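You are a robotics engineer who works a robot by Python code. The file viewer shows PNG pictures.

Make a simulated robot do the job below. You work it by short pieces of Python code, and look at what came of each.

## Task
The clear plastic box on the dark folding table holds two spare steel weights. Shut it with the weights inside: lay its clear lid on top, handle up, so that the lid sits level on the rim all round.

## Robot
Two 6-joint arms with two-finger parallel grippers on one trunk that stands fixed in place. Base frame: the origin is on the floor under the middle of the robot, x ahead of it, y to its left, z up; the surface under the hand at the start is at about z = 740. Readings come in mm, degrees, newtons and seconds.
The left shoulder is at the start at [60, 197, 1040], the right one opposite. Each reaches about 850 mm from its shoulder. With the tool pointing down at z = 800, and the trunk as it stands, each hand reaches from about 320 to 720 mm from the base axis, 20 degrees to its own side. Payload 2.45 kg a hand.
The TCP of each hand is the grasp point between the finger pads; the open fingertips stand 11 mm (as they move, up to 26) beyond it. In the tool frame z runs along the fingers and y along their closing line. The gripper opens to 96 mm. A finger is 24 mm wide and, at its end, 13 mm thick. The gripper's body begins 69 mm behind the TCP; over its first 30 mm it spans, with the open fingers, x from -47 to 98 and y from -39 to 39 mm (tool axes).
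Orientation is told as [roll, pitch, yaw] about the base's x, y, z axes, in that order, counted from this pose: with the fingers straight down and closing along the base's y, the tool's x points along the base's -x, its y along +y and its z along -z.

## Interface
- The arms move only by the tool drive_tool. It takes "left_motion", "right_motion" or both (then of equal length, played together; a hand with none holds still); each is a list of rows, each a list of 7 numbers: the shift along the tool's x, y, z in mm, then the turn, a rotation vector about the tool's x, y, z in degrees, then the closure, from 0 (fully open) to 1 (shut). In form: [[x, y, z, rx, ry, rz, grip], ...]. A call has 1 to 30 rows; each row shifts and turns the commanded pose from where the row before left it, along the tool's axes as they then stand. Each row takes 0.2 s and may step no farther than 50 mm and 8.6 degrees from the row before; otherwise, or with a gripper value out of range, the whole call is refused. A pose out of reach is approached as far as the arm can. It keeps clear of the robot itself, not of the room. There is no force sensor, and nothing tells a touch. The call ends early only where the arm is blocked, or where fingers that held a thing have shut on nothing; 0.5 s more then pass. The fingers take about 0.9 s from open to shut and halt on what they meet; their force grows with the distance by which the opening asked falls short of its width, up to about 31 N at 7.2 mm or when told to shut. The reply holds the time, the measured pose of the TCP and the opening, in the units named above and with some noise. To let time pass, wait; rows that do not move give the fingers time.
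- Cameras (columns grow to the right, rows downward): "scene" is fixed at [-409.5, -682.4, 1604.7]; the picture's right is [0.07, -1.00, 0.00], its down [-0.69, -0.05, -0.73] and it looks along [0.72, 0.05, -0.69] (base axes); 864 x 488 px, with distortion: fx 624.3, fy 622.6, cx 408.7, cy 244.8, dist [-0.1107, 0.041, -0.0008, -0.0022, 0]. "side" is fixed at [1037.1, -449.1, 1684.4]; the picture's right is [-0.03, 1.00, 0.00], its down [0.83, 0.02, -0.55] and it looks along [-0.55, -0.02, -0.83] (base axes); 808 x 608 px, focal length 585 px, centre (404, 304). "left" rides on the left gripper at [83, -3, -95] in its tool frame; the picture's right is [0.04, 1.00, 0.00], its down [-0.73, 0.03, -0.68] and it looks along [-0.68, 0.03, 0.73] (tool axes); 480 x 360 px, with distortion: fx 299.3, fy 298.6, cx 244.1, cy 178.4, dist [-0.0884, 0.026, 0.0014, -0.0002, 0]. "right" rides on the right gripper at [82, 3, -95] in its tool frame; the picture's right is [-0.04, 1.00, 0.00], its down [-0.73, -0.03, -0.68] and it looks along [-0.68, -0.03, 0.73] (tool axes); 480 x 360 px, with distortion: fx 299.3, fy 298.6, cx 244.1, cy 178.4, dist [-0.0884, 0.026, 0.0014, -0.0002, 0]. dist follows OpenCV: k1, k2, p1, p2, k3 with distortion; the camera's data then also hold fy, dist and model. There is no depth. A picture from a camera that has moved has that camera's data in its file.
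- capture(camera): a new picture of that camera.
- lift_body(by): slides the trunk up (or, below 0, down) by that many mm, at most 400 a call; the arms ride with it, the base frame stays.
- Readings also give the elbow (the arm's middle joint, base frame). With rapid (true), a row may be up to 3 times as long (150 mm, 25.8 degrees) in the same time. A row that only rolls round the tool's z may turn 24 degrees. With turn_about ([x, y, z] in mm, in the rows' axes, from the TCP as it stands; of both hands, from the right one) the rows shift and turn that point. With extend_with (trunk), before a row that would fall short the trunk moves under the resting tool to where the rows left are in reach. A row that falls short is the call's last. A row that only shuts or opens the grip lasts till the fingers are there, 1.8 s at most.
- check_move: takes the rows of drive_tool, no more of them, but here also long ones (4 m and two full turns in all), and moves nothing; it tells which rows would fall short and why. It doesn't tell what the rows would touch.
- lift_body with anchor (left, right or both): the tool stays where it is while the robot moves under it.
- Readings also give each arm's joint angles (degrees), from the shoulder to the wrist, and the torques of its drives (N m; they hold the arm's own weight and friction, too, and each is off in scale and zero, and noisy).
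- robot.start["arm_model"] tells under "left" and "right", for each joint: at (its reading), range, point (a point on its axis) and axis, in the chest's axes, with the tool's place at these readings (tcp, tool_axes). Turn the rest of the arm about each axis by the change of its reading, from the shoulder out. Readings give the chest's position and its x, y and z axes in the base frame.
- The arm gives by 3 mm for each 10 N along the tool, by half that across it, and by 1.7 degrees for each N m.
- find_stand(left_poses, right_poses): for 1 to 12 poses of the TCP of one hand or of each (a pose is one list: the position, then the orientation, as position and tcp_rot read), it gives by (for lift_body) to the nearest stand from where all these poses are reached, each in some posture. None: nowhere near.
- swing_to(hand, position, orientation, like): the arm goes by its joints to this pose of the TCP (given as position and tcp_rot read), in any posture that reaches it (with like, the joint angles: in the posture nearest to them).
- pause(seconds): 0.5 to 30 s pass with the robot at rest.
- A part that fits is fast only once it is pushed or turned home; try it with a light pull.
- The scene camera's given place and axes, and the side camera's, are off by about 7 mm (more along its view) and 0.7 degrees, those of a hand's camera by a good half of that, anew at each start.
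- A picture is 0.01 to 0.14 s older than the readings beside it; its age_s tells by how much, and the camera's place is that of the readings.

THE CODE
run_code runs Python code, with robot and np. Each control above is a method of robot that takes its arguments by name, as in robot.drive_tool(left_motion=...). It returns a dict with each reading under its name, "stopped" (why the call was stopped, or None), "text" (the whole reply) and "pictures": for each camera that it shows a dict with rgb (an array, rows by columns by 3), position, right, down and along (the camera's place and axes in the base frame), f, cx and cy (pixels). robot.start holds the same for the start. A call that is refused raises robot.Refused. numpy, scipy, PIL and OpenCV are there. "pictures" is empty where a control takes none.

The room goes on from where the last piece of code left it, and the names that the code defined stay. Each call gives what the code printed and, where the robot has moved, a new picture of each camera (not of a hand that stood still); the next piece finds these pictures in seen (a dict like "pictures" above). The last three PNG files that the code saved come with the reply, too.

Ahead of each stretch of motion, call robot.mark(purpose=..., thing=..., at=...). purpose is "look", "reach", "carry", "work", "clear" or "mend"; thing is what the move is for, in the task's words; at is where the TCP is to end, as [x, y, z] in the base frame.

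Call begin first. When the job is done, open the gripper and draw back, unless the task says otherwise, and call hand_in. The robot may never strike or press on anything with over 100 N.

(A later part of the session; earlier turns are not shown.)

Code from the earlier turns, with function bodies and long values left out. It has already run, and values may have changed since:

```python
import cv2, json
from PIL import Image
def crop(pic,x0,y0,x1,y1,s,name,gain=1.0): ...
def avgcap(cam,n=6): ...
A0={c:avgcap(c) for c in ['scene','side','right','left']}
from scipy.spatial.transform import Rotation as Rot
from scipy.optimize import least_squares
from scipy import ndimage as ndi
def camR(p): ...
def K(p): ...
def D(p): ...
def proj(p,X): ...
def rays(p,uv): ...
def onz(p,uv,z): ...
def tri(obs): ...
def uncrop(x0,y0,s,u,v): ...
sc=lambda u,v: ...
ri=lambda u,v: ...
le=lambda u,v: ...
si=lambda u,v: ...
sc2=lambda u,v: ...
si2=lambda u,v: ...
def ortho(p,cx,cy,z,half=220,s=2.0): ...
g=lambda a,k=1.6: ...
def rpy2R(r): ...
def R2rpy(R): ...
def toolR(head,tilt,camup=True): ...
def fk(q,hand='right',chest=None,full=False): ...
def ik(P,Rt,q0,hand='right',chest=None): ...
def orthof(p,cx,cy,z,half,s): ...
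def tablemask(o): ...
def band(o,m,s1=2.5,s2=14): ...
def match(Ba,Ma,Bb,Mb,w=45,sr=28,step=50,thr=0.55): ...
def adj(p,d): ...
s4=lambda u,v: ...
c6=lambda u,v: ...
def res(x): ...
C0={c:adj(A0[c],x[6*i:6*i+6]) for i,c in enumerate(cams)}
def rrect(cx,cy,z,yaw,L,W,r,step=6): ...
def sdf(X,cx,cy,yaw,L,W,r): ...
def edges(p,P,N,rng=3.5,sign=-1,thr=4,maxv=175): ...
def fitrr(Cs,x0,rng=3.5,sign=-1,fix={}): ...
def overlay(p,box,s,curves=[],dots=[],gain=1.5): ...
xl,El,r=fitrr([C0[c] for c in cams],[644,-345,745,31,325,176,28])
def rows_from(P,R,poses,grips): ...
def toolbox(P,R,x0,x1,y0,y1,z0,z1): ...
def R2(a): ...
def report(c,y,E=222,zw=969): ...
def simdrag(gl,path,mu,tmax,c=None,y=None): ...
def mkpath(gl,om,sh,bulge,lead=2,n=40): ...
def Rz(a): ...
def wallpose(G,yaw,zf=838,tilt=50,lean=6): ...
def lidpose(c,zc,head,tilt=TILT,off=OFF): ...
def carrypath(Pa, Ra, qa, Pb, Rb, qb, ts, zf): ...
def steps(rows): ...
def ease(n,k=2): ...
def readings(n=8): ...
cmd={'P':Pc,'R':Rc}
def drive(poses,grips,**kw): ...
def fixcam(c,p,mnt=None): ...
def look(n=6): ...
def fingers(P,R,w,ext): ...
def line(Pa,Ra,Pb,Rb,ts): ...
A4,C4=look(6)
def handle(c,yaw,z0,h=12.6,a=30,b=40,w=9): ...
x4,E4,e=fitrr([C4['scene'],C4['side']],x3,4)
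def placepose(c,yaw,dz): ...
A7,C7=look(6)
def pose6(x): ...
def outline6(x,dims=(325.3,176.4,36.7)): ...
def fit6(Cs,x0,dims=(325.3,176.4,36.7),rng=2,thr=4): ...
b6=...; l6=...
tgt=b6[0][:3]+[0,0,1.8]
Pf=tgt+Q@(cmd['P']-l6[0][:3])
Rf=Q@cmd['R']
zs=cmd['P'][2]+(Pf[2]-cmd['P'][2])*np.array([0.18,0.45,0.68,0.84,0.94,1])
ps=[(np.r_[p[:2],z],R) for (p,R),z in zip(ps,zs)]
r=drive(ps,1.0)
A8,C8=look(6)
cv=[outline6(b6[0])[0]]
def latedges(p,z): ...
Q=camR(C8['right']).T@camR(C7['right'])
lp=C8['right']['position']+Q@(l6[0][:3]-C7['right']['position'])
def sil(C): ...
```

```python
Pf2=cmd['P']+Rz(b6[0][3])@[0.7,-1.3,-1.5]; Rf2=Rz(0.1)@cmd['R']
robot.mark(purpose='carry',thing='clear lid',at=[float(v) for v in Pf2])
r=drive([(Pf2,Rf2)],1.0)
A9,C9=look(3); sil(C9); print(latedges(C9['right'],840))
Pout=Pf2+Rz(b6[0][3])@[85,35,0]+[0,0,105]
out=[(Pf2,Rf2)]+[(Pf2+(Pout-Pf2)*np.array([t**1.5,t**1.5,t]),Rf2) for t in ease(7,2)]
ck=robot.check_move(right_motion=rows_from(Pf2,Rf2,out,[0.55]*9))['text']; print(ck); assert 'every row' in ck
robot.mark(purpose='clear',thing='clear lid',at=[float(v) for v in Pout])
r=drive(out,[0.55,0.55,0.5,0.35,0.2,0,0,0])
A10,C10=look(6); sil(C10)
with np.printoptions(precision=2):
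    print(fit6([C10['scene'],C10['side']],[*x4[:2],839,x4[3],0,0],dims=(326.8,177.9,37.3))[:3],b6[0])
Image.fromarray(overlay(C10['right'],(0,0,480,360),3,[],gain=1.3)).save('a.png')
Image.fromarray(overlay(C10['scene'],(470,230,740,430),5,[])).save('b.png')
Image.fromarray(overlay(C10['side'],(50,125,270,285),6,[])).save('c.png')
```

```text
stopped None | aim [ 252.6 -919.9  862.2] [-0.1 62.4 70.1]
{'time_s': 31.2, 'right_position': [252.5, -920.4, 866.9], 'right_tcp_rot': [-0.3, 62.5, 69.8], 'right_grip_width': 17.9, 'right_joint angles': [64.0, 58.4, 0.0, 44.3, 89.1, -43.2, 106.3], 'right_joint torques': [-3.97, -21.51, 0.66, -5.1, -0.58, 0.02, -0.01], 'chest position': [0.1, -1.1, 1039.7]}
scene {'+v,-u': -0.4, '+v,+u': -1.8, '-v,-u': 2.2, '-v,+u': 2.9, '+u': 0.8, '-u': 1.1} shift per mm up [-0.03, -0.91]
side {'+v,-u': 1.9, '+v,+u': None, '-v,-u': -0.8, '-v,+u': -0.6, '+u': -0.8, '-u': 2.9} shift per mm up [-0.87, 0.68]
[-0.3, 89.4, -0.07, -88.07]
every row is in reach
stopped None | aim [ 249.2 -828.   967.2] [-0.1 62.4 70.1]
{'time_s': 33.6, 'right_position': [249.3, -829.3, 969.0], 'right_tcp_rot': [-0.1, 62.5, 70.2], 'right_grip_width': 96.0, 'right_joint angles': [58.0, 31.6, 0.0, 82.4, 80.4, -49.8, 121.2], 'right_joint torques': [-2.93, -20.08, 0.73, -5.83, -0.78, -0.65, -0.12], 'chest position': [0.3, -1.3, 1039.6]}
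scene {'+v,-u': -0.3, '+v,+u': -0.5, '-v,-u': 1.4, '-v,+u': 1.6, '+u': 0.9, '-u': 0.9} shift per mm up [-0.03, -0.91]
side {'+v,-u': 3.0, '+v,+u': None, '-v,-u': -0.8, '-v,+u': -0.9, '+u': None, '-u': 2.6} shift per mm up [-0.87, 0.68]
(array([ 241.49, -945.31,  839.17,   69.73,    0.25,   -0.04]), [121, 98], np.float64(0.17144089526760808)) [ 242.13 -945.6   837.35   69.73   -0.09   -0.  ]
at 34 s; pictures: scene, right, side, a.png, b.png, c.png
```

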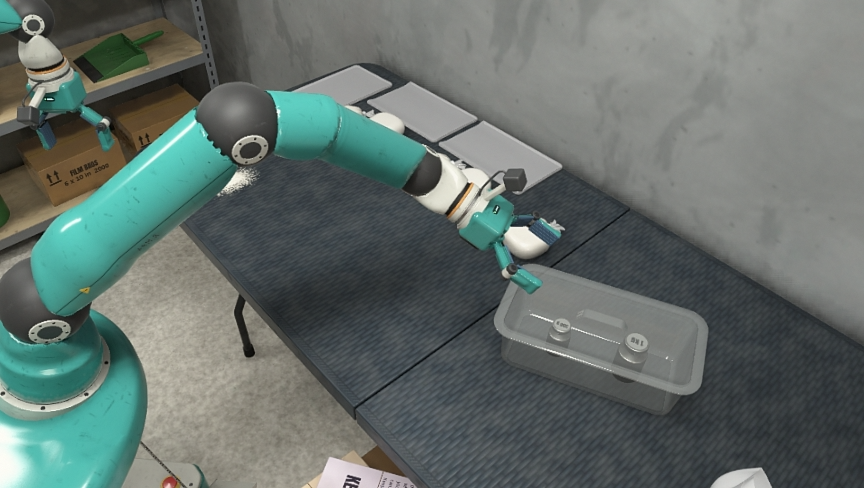

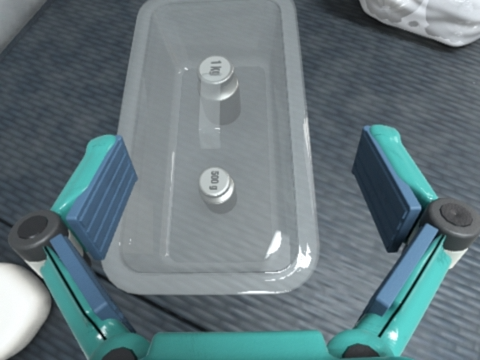

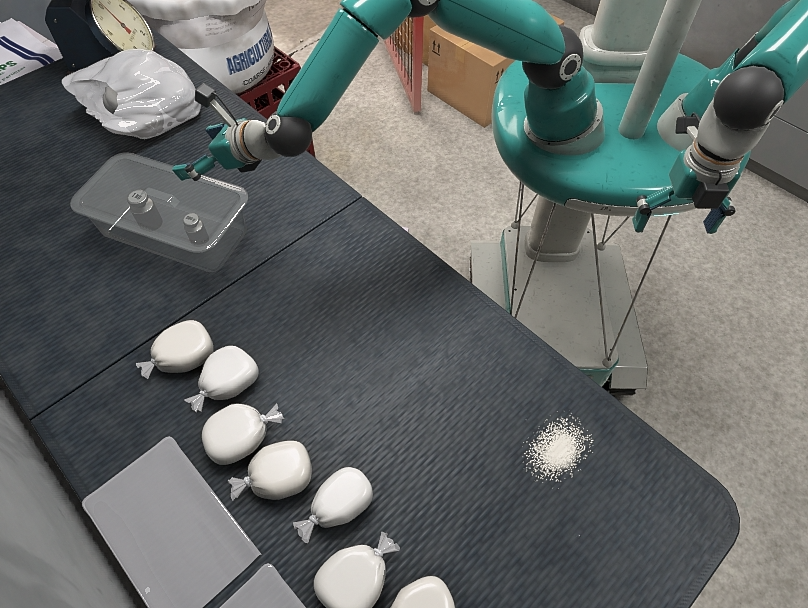

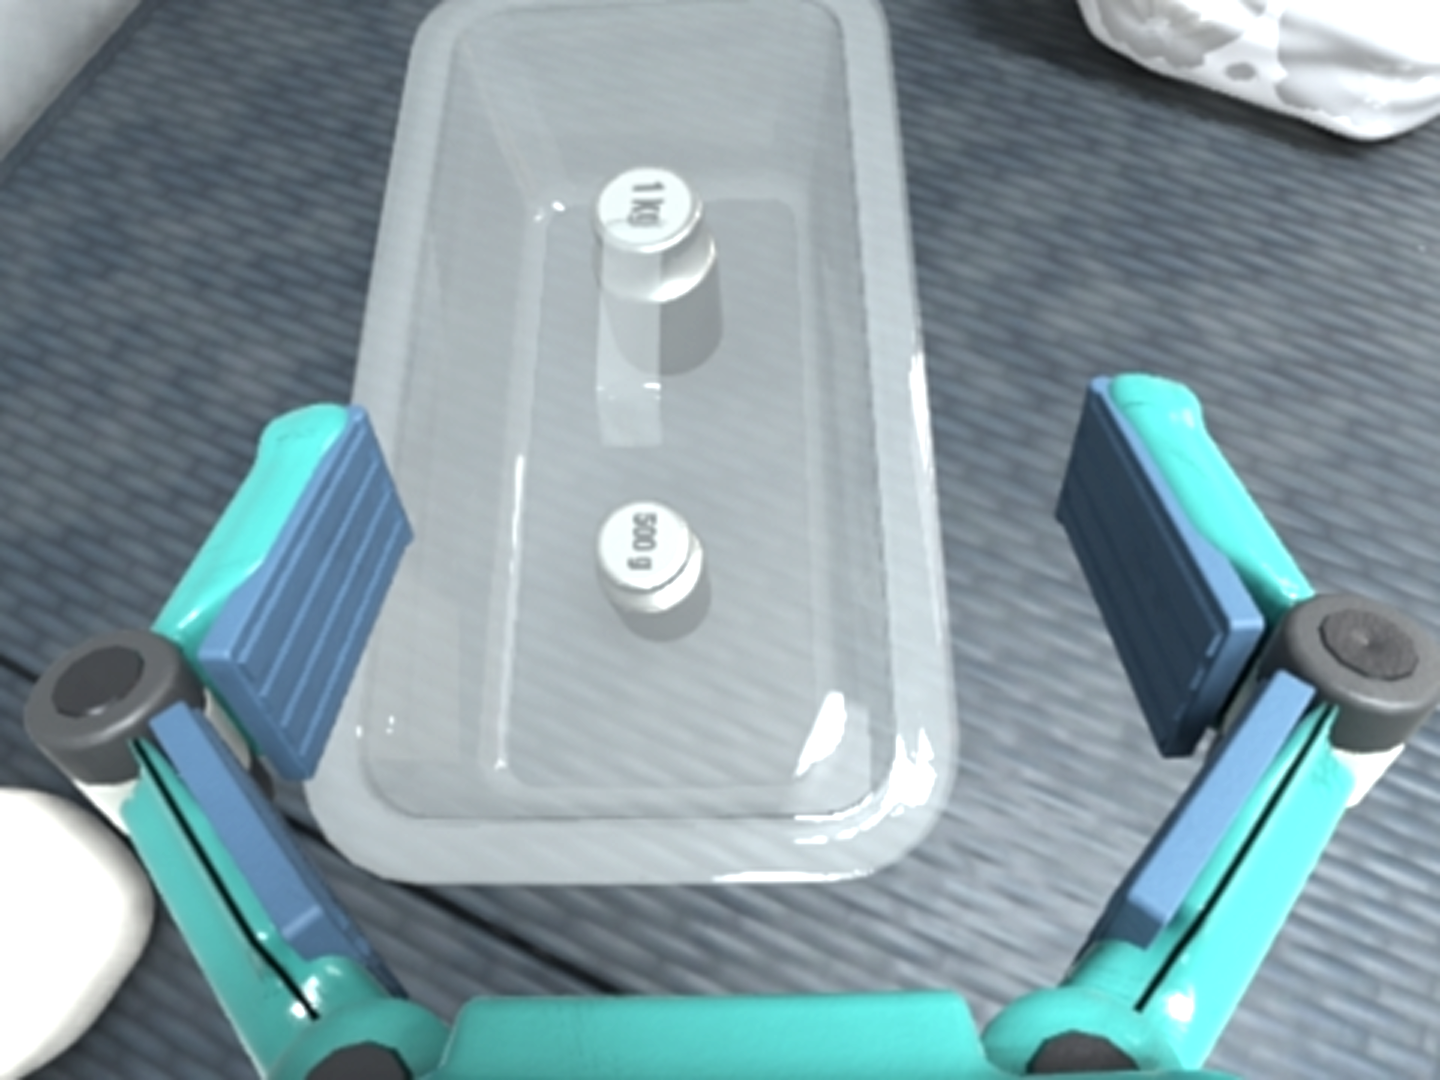

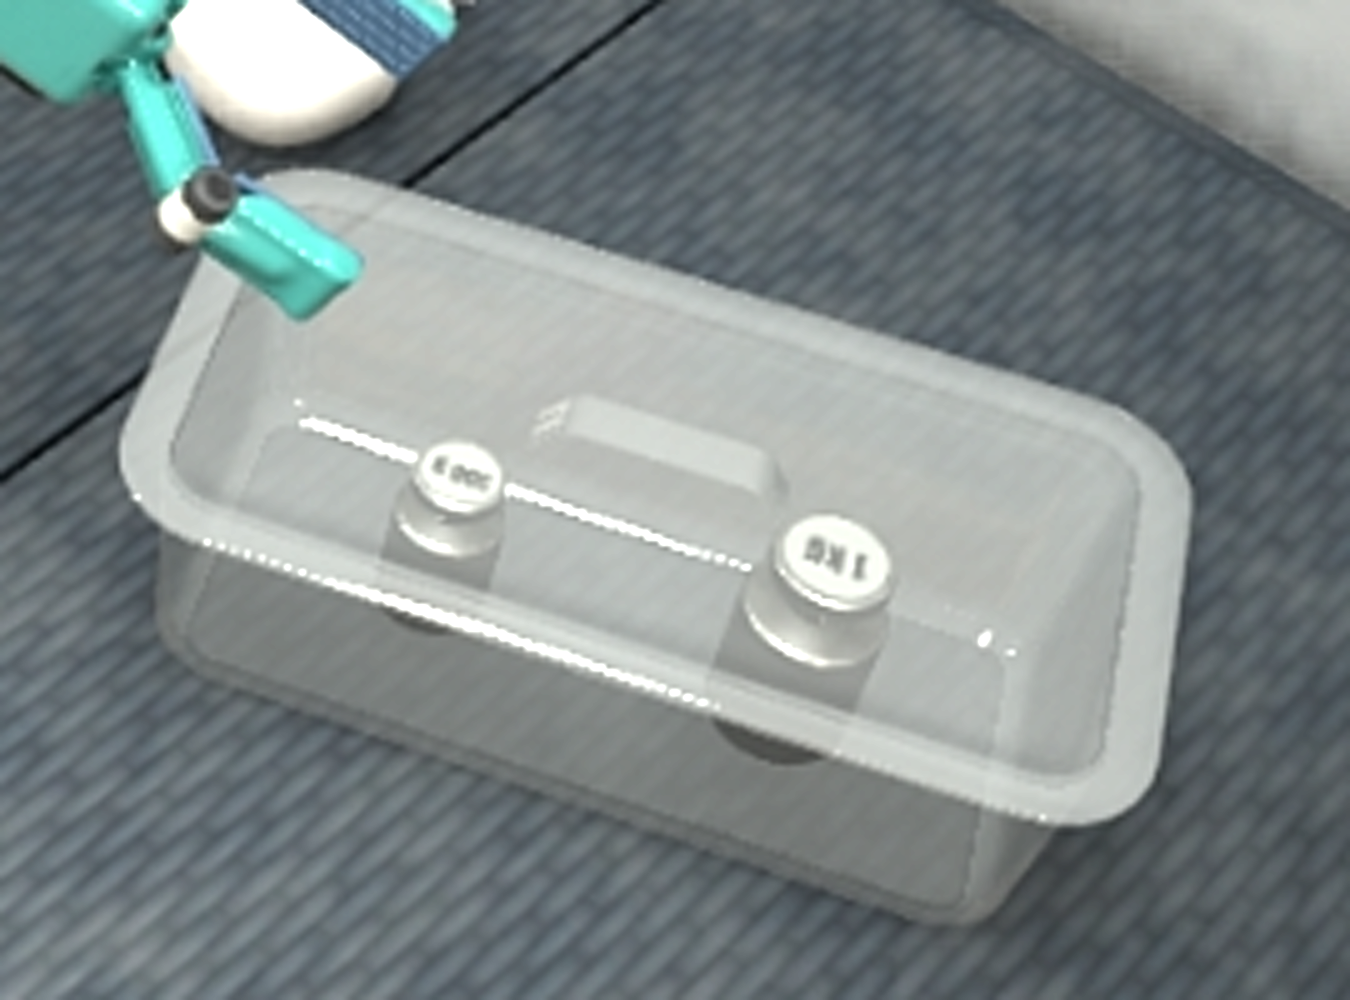

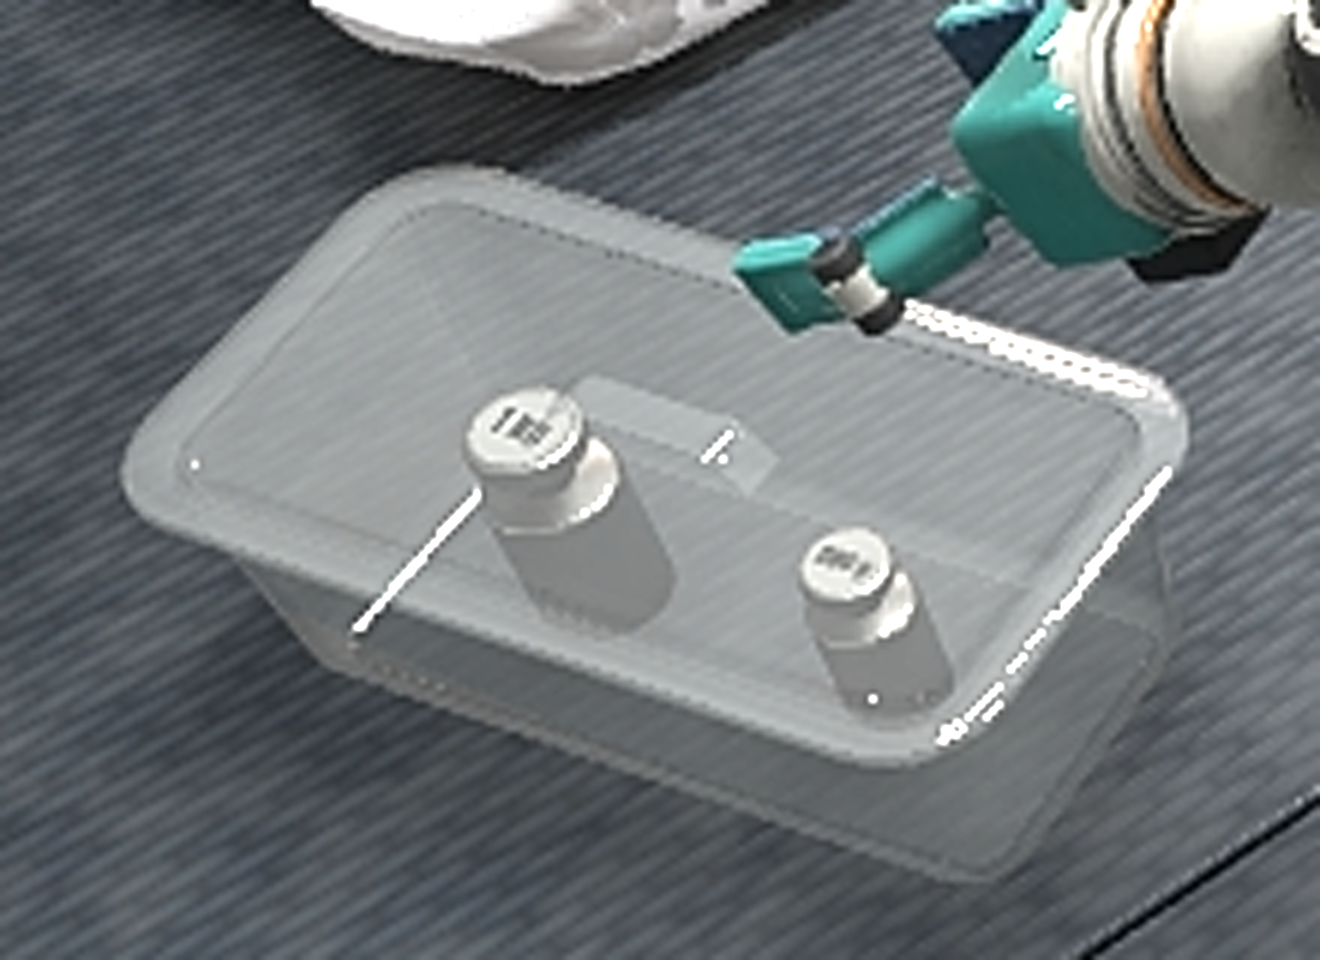

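```python
A11,C11=look(16)
def prof(p,side,rng_t,z,ds):
    R=Rz(b6[0][3]); t=np.linspace(*rng_t,60); D_,T_=np.meshgrid(ds,t,indexing='ij')
    L={'+v':(T_,88.2+D_),'-v':(T_,-88.2-D_),'+u':(162.65+D_,T_),'-u':(-162.65-D_,T_)}[side]
    W=np.c_[L[0].ravel(),L[1].ravel(),np.zeros(D_.size)]@R.T+np.r_[b6[0][:2],z]; uv=proj(p,W)
    return np.median(ndi.map_coordinates(p['rgbf'].mean(2),[uv[:,1],uv[:,0]],order=3).reshape(D_.shape),1)
ds=np.arange(-26,10,0.25)
def plot(panels):
    ims=[]
    for title,curves in panels:
        im=np.full((300,450,3),255,np.uint8)
        for d in range(-26,10,2): x_=int((d+26)*12.5); cv2.line(im,(x_,0),(x_,299),(120,120,120) if d%10==0 else (225,225,225),1)
        for c,col in zip(curves,[(0,0,0),(255,0,0),(0,150,0),(0,0,255)]):
            cv2.polylines(im,[np.c_[(ds+26)*12.5*16,(299-(c-40)*2.2)*16].astype(np.int32)],False,col,1,cv2.LINE_AA,4)
        cv2.putText(im,title,(5,290),0,0.5,(0,0,0),1); ims.append(im)
    return np.vstack([np.hstack(ims[i:i+4]) for i in range(0,len(ims),4)])
pn=[]
for c,sd_,rg in [('scene','-v',(-120,-40)),('scene','-v',(-30,40)),('side','+v',(-125,-60)),('side','-v',(-120,-40)),('side','-u',(-50,-10)),('side','-u',(10,50)),('scene','-u',(-50,50)),('scene','+v',(-125,-90))]:
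    pn.append((f'{c} {sd_} {rg}',[prof(C[c],sd_,rg,837.35,ds) for C in (C4,C11,C9,C8)]))
pn.append(('hand +v',[prof(C11['right'],'+v',rg,839,ds) for rg in [(-120,-60),(-50,0),(80,115)]]))
pn.append(('hand -v',[prof(C11['right'],'-v',rg,839,ds) for rg in [(-120,-60),(-50,0)]]))
pn.append(('hand +u',[prof(C11['right'],'+u',rg,839,ds) for rg in [(-50,-20),(-20,10)]]))
pn.append(('hand, box alone +u / -v (no lid), lid alone',[0*ds+40]))
Image.fromarray(plot(pn)).save('a.png')
for C in (C8,C9,C11):
    P,N=outline6(b6[0]); o=[]
    for CC in (C4,C):
        e=edges(CC['side'],P,N,2.5,-1,4); X=(onz(CC['side'],e,837.35)[:,:2]-b6[0][:2])@R2(b6[0][3]); m=(X[:,0]<-159)&(abs(X[:,1])<52); o.append(np.polyfit(X[m,1],-X[m,0],1))
    print('far end: slope deg, shift',round(np.degrees(o[1][0]-o[0][0]),2),round(o[1][1]-o[0][1],2))
with np.printoptions(precision=2): print(fit6([C11['right']],[*x4[:2],840,x4[3],0,0],rng=4)[:3])
```

```text
far end: slope deg, shift -0.44 3.36
far end: slope deg, shift -0.34 3.02
far end: slope deg, shift -0.06 2.73
(array([ 241.05, -943.23,  841.64,   69.79,    0.47,    0.15]), [90], np.float64(0.06637673451039205))
at 34 s; pictures: a.png
```

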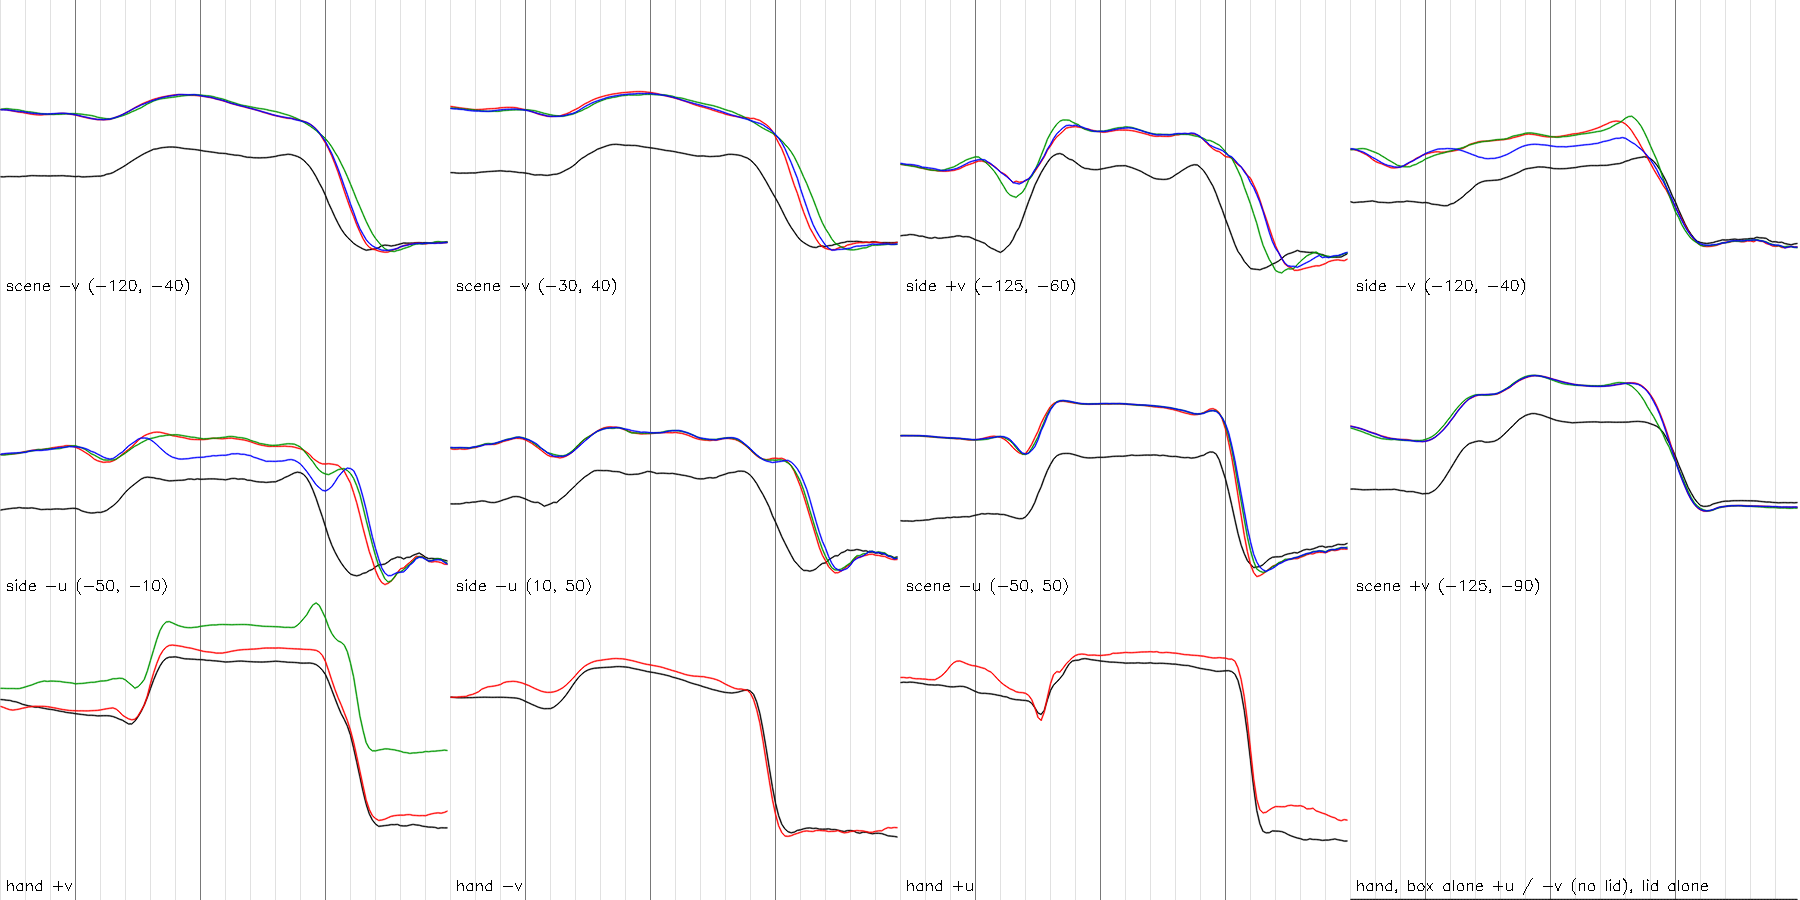

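```python
d=[np.clip(np.abs(A11[c]['rgbf']-A0[c]['rgbf'])*3,0,255).astype(np.uint8) for c in ['side','scene']]
Image.fromarray(d[0]).save('a.png');Image.fromarray(d[1]).save('b.png')
print(report(b6[0][:2],b6[0][3])[:4])
```

```text
[24.9 28.4 46.  28.6]
at 34 s; pictures: a.png, b.png
```

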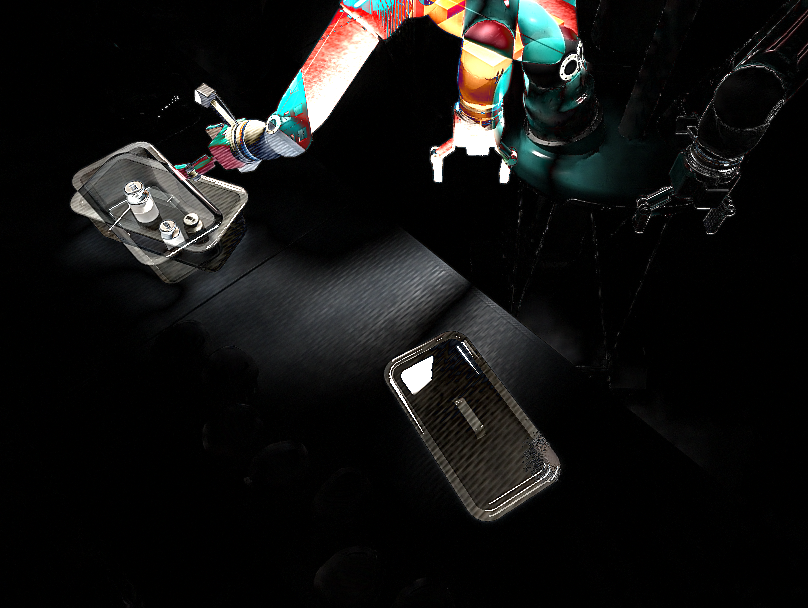

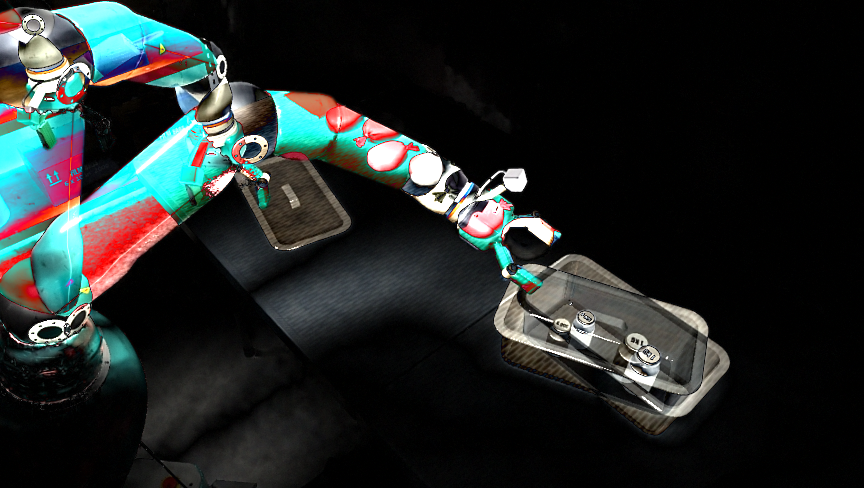

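Request:
hand_in()

```text
Handed in.
```

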